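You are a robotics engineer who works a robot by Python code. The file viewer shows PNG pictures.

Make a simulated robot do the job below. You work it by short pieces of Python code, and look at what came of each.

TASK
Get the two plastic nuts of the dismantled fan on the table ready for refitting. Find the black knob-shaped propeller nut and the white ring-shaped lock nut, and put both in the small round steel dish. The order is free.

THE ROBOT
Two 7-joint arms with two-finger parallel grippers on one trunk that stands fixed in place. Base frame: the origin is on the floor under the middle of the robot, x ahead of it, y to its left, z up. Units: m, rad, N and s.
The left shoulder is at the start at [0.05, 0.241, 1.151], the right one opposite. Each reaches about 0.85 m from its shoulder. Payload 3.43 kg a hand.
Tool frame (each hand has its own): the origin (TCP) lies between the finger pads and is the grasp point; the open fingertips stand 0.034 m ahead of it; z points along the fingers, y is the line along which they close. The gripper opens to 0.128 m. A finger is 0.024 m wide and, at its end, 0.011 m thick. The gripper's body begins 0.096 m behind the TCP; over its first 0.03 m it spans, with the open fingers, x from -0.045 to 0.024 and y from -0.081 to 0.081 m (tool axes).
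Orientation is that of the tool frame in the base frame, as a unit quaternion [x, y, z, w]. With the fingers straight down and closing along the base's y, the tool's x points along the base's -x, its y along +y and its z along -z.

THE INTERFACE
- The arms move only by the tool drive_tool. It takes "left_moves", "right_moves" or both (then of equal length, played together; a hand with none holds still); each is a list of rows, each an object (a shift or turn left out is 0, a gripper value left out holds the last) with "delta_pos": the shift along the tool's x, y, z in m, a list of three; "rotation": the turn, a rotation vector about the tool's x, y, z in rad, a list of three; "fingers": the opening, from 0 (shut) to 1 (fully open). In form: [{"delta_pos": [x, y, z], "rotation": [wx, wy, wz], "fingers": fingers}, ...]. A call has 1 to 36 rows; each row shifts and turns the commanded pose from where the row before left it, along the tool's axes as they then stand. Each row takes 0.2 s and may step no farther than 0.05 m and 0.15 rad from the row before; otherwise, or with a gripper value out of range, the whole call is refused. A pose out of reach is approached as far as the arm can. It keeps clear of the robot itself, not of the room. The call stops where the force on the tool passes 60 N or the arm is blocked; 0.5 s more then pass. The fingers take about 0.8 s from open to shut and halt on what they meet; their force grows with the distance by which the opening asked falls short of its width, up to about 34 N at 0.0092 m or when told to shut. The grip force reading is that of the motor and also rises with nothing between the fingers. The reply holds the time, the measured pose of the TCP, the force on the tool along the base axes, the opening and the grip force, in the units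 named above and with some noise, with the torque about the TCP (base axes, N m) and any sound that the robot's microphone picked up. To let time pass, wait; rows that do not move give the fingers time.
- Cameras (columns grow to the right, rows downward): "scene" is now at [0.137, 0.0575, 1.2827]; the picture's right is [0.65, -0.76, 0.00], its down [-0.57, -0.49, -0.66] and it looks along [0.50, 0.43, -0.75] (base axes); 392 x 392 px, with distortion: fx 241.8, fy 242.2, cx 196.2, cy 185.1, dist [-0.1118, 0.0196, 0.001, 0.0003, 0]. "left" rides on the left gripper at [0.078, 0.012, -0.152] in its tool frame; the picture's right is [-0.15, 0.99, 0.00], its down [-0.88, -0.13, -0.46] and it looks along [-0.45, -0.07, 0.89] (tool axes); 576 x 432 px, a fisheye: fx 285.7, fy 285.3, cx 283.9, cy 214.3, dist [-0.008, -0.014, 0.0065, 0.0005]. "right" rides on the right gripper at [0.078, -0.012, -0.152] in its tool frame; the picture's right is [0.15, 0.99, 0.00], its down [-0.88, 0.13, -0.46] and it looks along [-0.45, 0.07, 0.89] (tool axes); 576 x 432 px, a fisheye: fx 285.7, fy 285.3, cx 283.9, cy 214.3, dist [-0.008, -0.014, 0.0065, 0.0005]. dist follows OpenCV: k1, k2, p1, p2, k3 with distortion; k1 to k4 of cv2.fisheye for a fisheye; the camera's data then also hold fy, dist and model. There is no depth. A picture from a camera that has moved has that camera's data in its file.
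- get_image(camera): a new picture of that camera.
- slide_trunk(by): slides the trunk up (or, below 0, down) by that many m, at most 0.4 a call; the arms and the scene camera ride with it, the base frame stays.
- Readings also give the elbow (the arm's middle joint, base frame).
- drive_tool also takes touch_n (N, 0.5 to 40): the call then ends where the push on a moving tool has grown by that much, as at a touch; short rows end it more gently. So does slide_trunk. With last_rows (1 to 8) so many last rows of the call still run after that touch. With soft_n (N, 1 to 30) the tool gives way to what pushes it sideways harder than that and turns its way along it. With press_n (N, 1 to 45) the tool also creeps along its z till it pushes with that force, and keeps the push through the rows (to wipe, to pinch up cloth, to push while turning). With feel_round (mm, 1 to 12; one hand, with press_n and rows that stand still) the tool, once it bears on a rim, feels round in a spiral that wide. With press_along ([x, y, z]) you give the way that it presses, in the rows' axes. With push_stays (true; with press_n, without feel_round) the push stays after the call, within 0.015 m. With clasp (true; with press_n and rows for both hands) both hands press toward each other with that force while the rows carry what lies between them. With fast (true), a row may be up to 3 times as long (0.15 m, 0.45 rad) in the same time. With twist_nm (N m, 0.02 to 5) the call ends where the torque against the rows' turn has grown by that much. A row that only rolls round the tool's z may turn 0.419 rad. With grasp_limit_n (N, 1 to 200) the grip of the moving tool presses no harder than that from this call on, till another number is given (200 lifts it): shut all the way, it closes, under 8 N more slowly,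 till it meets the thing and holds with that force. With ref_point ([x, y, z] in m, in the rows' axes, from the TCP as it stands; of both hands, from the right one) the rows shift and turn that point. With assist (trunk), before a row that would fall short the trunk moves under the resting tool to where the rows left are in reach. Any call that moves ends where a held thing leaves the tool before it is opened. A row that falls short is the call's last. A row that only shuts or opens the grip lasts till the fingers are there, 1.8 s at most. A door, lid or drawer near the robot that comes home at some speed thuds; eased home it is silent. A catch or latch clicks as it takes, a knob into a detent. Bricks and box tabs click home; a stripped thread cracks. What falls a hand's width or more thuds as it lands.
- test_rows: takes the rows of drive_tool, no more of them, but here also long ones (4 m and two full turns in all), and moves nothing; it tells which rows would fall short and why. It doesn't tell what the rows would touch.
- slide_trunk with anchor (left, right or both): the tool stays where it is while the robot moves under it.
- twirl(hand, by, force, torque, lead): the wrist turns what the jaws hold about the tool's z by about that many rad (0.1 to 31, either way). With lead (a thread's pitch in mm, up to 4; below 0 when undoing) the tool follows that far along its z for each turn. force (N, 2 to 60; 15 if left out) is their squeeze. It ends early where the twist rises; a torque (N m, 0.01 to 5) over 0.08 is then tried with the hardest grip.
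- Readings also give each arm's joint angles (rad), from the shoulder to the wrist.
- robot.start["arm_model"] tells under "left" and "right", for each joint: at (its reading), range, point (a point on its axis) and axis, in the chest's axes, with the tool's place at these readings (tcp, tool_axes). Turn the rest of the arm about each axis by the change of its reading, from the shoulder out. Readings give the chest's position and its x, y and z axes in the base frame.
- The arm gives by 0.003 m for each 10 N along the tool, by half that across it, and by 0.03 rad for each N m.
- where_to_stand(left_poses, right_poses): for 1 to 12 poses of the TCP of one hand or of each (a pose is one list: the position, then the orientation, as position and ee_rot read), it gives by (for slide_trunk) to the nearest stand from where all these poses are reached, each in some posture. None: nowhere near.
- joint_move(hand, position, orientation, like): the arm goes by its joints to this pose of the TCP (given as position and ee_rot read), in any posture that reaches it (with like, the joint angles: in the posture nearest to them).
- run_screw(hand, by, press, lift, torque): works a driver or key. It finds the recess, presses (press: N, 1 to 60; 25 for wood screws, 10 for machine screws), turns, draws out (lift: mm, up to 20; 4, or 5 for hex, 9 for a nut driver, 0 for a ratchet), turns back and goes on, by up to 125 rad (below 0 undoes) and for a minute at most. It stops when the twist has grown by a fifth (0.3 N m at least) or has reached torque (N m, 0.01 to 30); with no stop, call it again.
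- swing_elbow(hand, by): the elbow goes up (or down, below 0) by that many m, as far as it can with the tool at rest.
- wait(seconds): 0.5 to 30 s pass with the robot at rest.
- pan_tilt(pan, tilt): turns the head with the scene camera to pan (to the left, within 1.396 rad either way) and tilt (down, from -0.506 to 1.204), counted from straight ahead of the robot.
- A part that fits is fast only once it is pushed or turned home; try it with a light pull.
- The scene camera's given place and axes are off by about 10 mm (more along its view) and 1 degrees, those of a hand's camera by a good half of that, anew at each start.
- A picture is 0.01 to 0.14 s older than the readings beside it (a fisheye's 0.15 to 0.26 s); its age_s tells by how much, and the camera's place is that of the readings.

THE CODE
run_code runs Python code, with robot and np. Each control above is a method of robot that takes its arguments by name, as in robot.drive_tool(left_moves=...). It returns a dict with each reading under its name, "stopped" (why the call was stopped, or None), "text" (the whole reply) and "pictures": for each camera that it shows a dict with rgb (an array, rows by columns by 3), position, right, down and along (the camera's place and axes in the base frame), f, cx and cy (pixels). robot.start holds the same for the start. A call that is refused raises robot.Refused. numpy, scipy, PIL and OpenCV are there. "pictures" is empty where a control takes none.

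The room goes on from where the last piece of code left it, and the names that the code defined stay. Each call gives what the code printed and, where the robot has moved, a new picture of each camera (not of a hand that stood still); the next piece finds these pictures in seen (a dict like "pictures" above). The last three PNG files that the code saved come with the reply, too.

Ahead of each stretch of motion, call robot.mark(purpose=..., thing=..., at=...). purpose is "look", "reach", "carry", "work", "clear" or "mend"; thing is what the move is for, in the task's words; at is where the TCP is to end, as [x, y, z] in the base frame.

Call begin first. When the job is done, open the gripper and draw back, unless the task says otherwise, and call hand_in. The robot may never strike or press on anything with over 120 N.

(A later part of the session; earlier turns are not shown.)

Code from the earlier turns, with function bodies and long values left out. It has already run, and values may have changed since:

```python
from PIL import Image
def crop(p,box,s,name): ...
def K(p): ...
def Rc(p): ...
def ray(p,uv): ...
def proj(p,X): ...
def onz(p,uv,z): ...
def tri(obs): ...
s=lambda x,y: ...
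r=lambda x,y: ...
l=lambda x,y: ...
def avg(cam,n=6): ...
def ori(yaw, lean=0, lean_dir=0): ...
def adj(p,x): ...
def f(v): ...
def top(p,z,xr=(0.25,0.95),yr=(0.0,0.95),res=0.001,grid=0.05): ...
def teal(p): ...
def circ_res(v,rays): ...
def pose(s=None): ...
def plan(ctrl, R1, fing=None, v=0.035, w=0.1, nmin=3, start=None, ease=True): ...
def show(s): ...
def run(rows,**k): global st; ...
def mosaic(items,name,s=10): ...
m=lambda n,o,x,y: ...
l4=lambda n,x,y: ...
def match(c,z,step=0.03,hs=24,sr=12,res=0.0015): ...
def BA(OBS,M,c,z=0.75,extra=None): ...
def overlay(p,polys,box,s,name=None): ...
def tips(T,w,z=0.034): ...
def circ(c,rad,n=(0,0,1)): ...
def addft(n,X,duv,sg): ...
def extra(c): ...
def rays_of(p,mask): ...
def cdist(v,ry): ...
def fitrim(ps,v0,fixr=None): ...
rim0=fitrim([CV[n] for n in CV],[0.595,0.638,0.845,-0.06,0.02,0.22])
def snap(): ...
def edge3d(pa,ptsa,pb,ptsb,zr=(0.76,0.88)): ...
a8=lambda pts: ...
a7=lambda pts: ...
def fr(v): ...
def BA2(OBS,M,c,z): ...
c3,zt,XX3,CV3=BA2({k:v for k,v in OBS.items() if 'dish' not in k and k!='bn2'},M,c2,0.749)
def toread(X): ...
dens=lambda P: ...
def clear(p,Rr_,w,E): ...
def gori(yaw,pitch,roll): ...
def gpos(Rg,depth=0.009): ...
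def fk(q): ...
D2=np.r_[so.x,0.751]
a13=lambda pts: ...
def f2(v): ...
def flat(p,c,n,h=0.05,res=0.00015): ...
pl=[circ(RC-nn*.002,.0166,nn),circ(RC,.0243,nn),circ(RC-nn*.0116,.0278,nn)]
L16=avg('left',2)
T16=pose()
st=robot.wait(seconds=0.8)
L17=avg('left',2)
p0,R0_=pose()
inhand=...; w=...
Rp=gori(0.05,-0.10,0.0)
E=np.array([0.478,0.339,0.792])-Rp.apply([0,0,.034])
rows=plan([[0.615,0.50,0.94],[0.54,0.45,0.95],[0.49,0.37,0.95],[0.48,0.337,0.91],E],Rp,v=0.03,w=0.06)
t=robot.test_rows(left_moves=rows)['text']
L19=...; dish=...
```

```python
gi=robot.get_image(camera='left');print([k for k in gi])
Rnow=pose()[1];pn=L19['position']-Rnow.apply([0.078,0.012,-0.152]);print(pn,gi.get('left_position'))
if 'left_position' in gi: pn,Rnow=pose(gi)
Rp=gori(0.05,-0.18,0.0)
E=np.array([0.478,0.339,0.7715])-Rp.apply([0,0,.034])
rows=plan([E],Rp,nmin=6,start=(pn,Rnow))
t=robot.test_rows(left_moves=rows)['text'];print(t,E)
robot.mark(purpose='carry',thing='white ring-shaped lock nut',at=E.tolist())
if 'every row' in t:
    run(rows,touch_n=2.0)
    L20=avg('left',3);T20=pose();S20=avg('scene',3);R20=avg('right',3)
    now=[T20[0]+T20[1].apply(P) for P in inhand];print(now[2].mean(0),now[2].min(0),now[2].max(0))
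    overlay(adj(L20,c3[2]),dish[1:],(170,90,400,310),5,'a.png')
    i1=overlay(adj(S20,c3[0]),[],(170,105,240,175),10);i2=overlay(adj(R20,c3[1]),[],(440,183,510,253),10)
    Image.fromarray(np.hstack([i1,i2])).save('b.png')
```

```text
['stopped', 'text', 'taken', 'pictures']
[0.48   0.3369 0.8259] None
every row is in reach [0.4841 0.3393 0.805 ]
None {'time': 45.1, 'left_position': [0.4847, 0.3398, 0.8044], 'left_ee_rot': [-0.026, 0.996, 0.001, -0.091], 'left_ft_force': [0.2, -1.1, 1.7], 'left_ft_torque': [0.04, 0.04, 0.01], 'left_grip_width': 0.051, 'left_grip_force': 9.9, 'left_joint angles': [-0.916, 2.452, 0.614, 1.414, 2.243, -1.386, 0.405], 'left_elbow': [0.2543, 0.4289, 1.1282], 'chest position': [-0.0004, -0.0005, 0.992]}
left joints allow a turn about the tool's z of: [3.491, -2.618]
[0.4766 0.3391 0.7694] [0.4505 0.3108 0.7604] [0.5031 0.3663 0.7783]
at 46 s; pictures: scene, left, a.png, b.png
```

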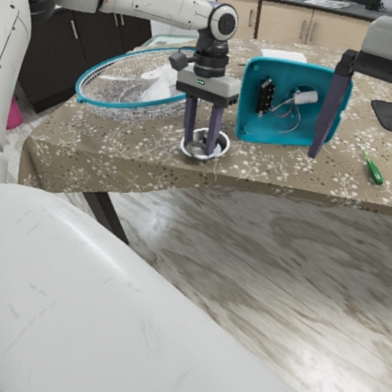

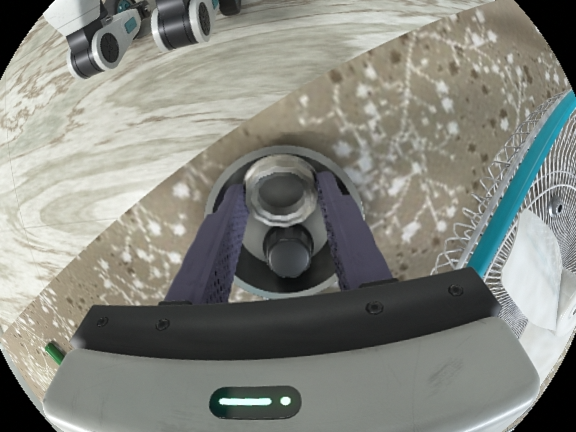

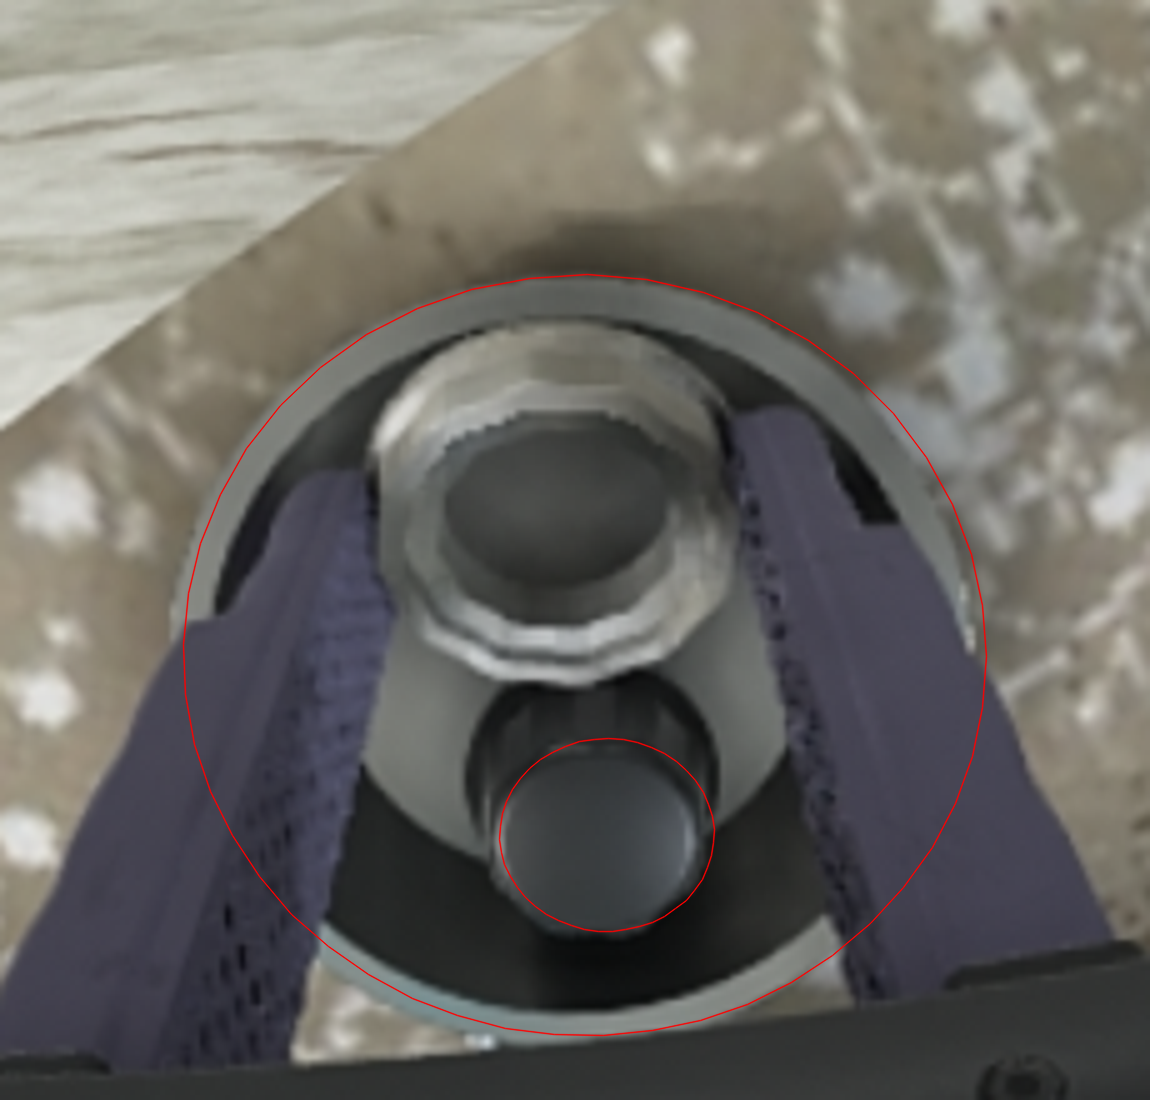

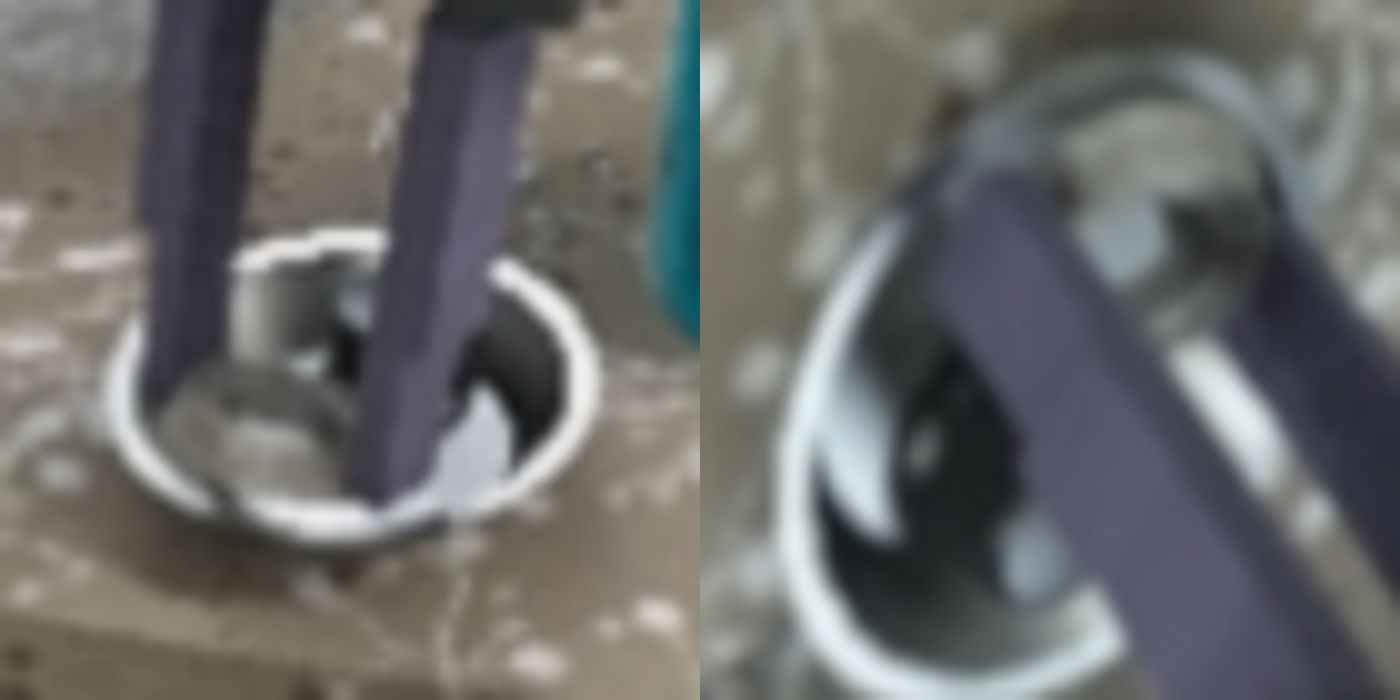

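```python
p0,R0_=pose()
F=np.array([0.44,0.36,0.95])
robot.mark(purpose='clear',thing='white ring-shaped lock nut',at=F.tolist())
up=[{'delta_pos':R0_.inv().apply([0,0,0.001]).tolist(),'fingers':0.465},{'fingers':0.465},{'fingers':0.465},{'fingers':0.465}]
rows=plan([p0+[0,0,0.06],p0+[-0.005,0.003,0.11],F],gori(0.05,-0.05,0),v=0.025,start=(p0+[0,0,0.001],R0_))
for row,p in zip(rows,plan.pts): row['fingers']=float(0.465+0.535*np.clip((p[2]-0.83)/0.1,0,1))
t=robot.test_rows(left_moves=up+rows)['text'];print(t)
run(up+rows)
L21=avg('left',3);T21=pose();S21=avg('scene',3);R21=avg('right',3)
u,v=np.round(proj(adj(L21,c3[2]),D2)[0]).astype(int)
crop(L21,(u-60,v-55,u+60,v+60),9,'a.png')
i1=overlay(adj(S21,c3[0]),[],(170,105,240,175),10);i2=overlay(adj(R21,c3[1]),[],(440,183,510,253),10)
Image.fromarray(np.hstack([i1,i2])).save('b.png')
```

```text
every row is in reach
None {'time': 49.5, 'left_position': [0.4408, 0.3607, 0.9487], 'left_ee_rot': [-0.027, 0.999, -0.001, -0.024], 'left_ft_force': [0.2, -1.5, -0.3], 'left_ft_torque': [0.02, -0.01, -0.01], 'left_grip_width': 0.1277, 'left_grip_force': 0.1, 'left_joint angles': [-0.522, 2.297, 0.656, 1.559, 2.206, -1.621, 0.461], 'left_elbow': [0.1698, 0.4646, 1.1698], 'chest position': [-0.0002, -0.0005, 0.9922]}
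left joints allow a turn about the tool's z of: [3.491, -2.618]
at 49 s; pictures: scene, left, a.png, b.png
```

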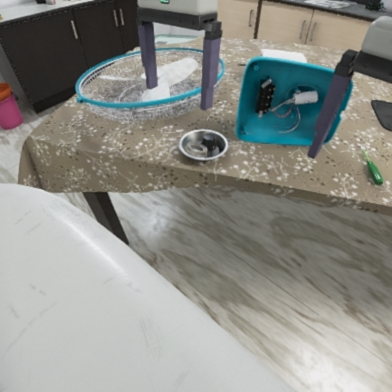

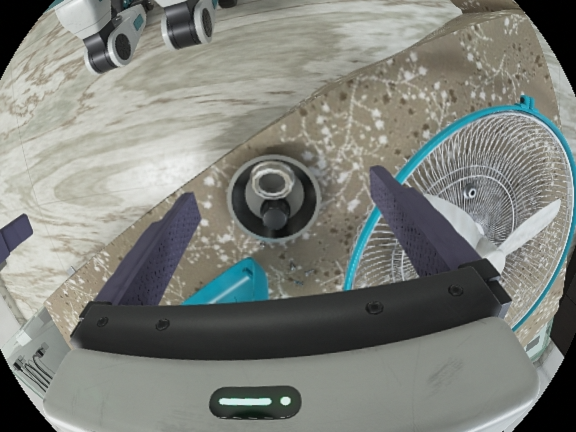

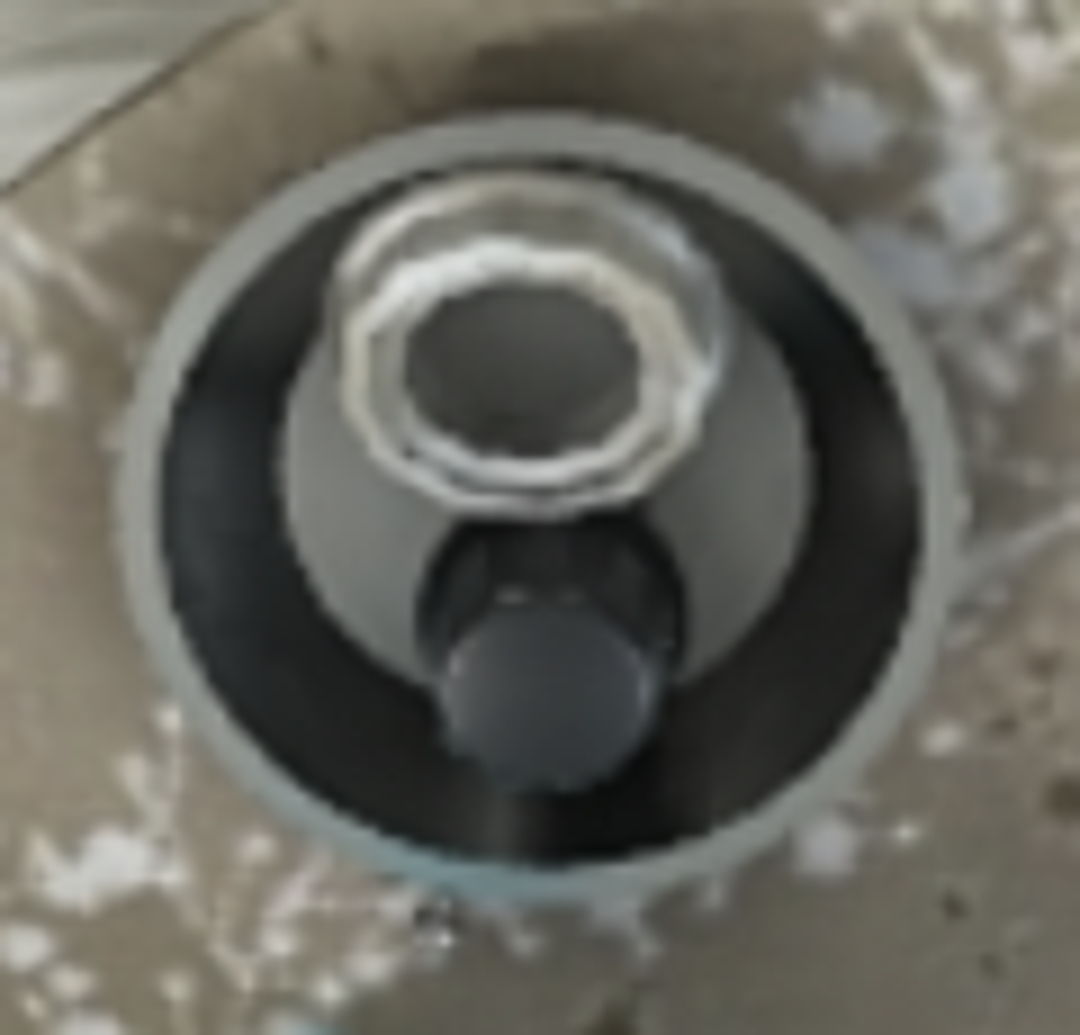

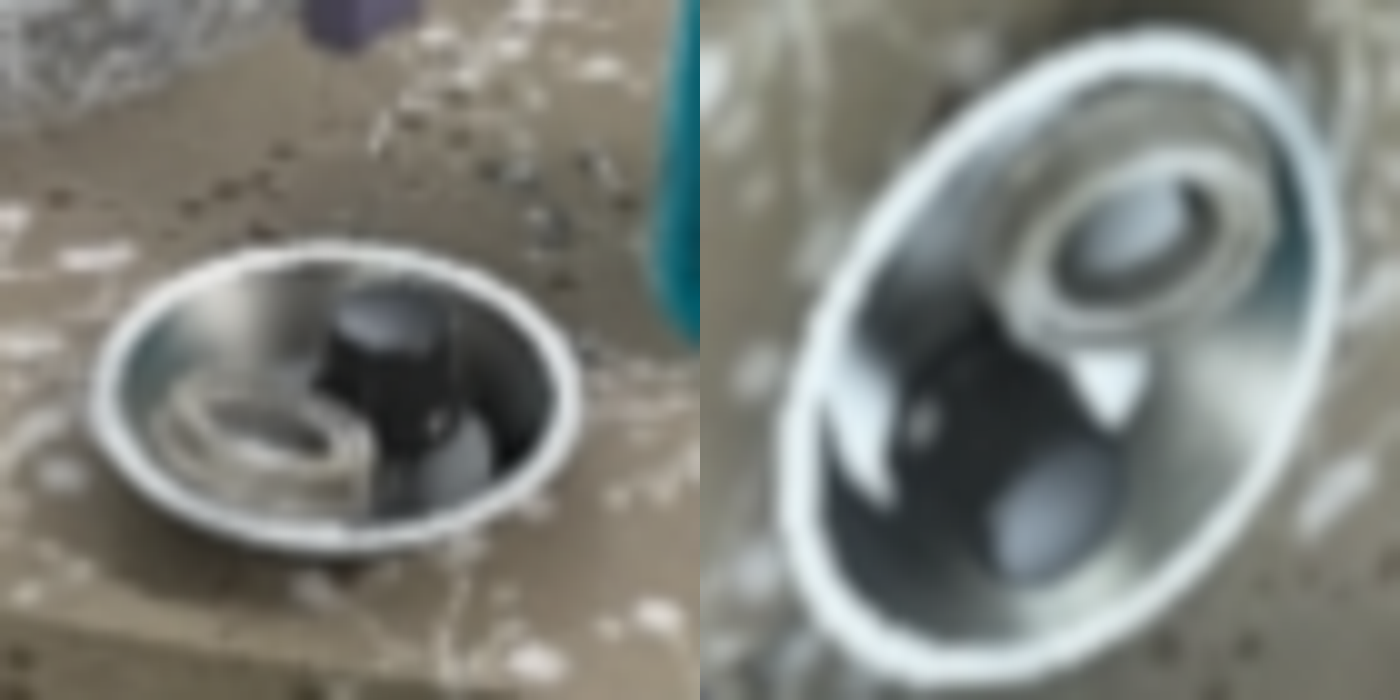

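```python
st=robot.wait(seconds=2.0)
L22=avg('left',3);S22=avg('scene',3);R22=avg('right',3)
print('start',rim0)
for a,b,c in ((S21,R21,L21),(S22,R22,L22)):
    print(fitrim([adj(a,c3[0]),adj(b,c3[1]),adj(c,c3[2])],[0.605,0.645,0.844,0.0,0.06,0.2226],0.2226))
print('clip',XX3['clip'],tri([(adj(L22,c3[2]),(526,104)),(adj(S22,c3[0]),(80,98))]))
Image.fromarray(np.hstack([top(CV3['L0'],0.82,(0.3,0.8),(0.22,0.92)),top(adj(L22,c3[2]),0.82,(0.3,0.8),(0.22,0.92))])).save('a.png')
crop(S22,(0,0,392,220),4,'b.png');crop(L22,(200,80,576,320),4,'c.png')
```

```text
start [ 0.5973  0.6395  0.8442 -0.066   0.0311  0.2226]
[ 0.602   0.642   0.843  -0.0163  0.0594  0.2226]
[ 0.6025  0.6423  0.8431 -0.0172  0.0597  0.2226]
clip [0.3658 0.6576 0.8289] (array([0.3722, 0.658 , 0.8401]), [array([ 0.6, -0.5]), array([0.4, 0.2])])
at 51 s; pictures: scene, a.png, b.png, c.png
```

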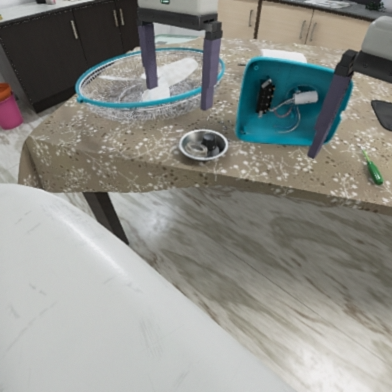

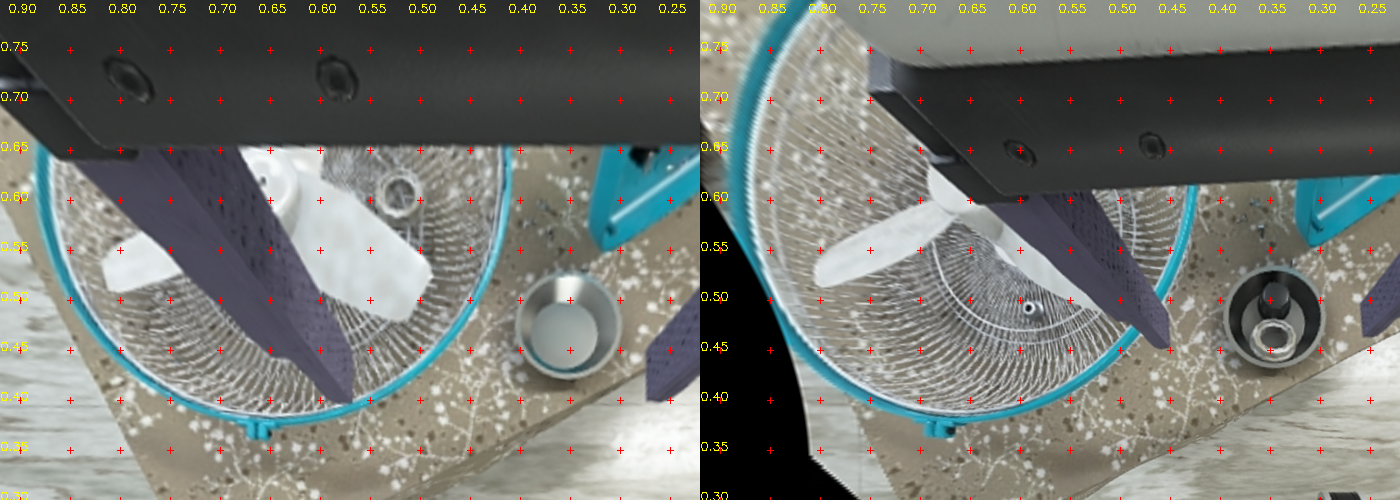

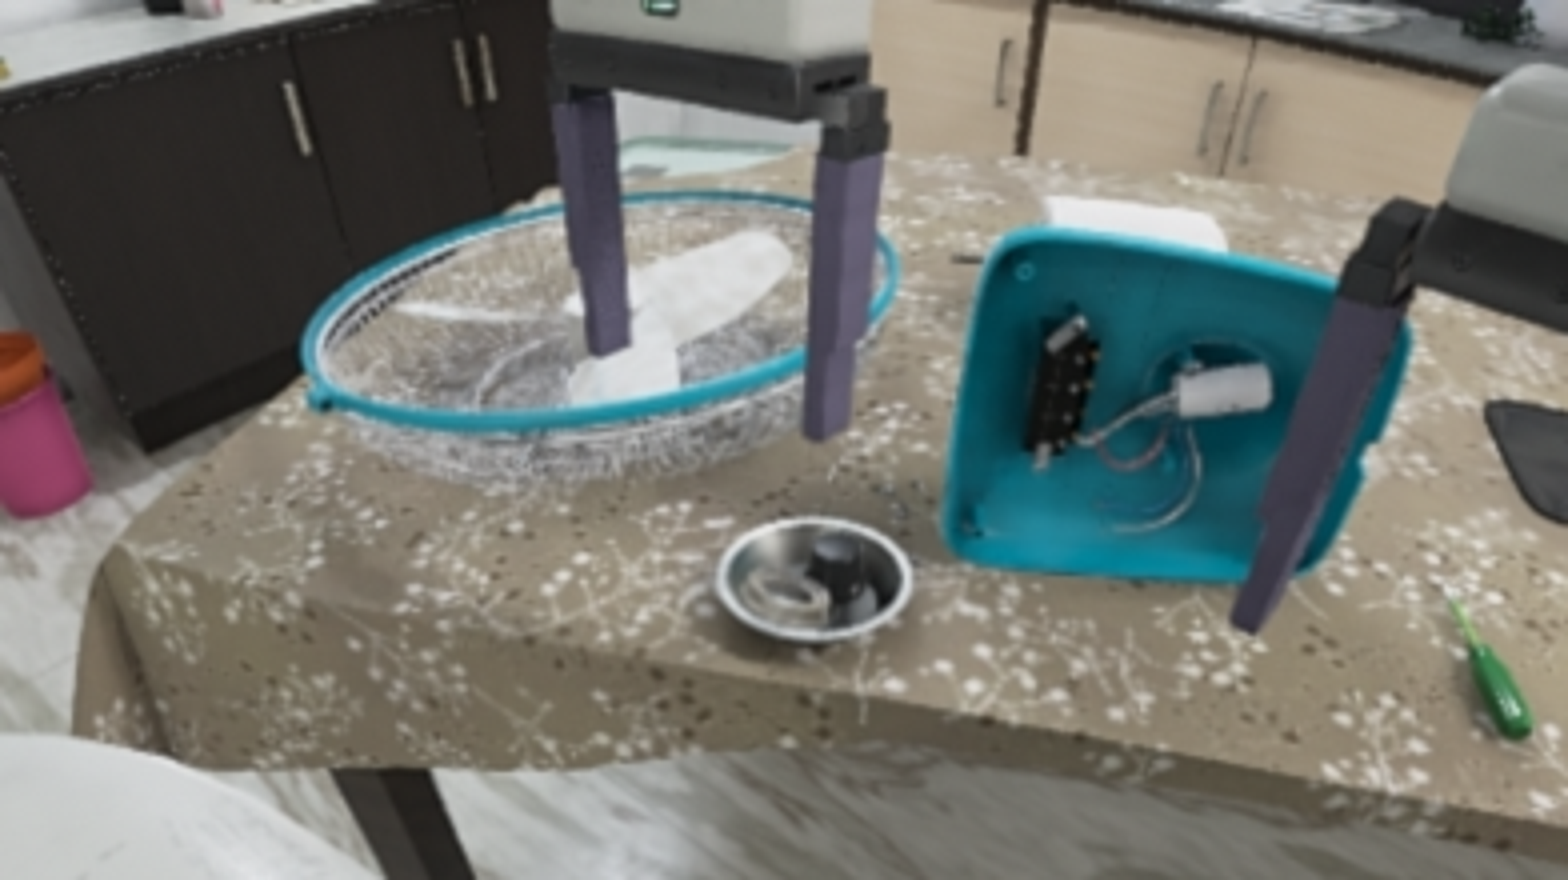

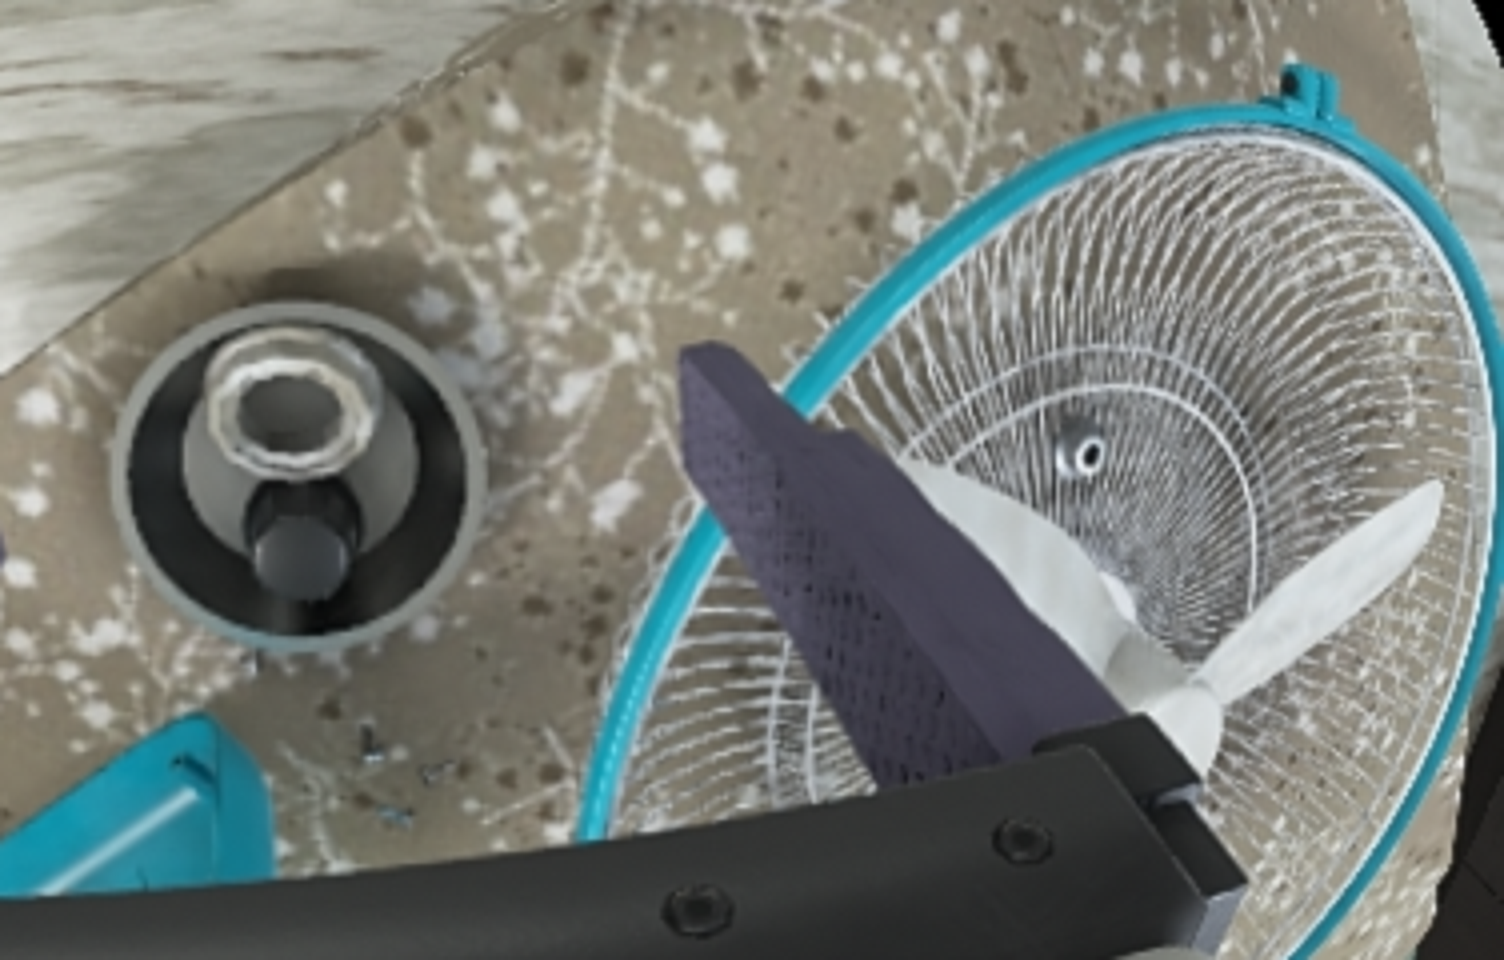

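Request:
hand_in()

```text
Handed in.
```

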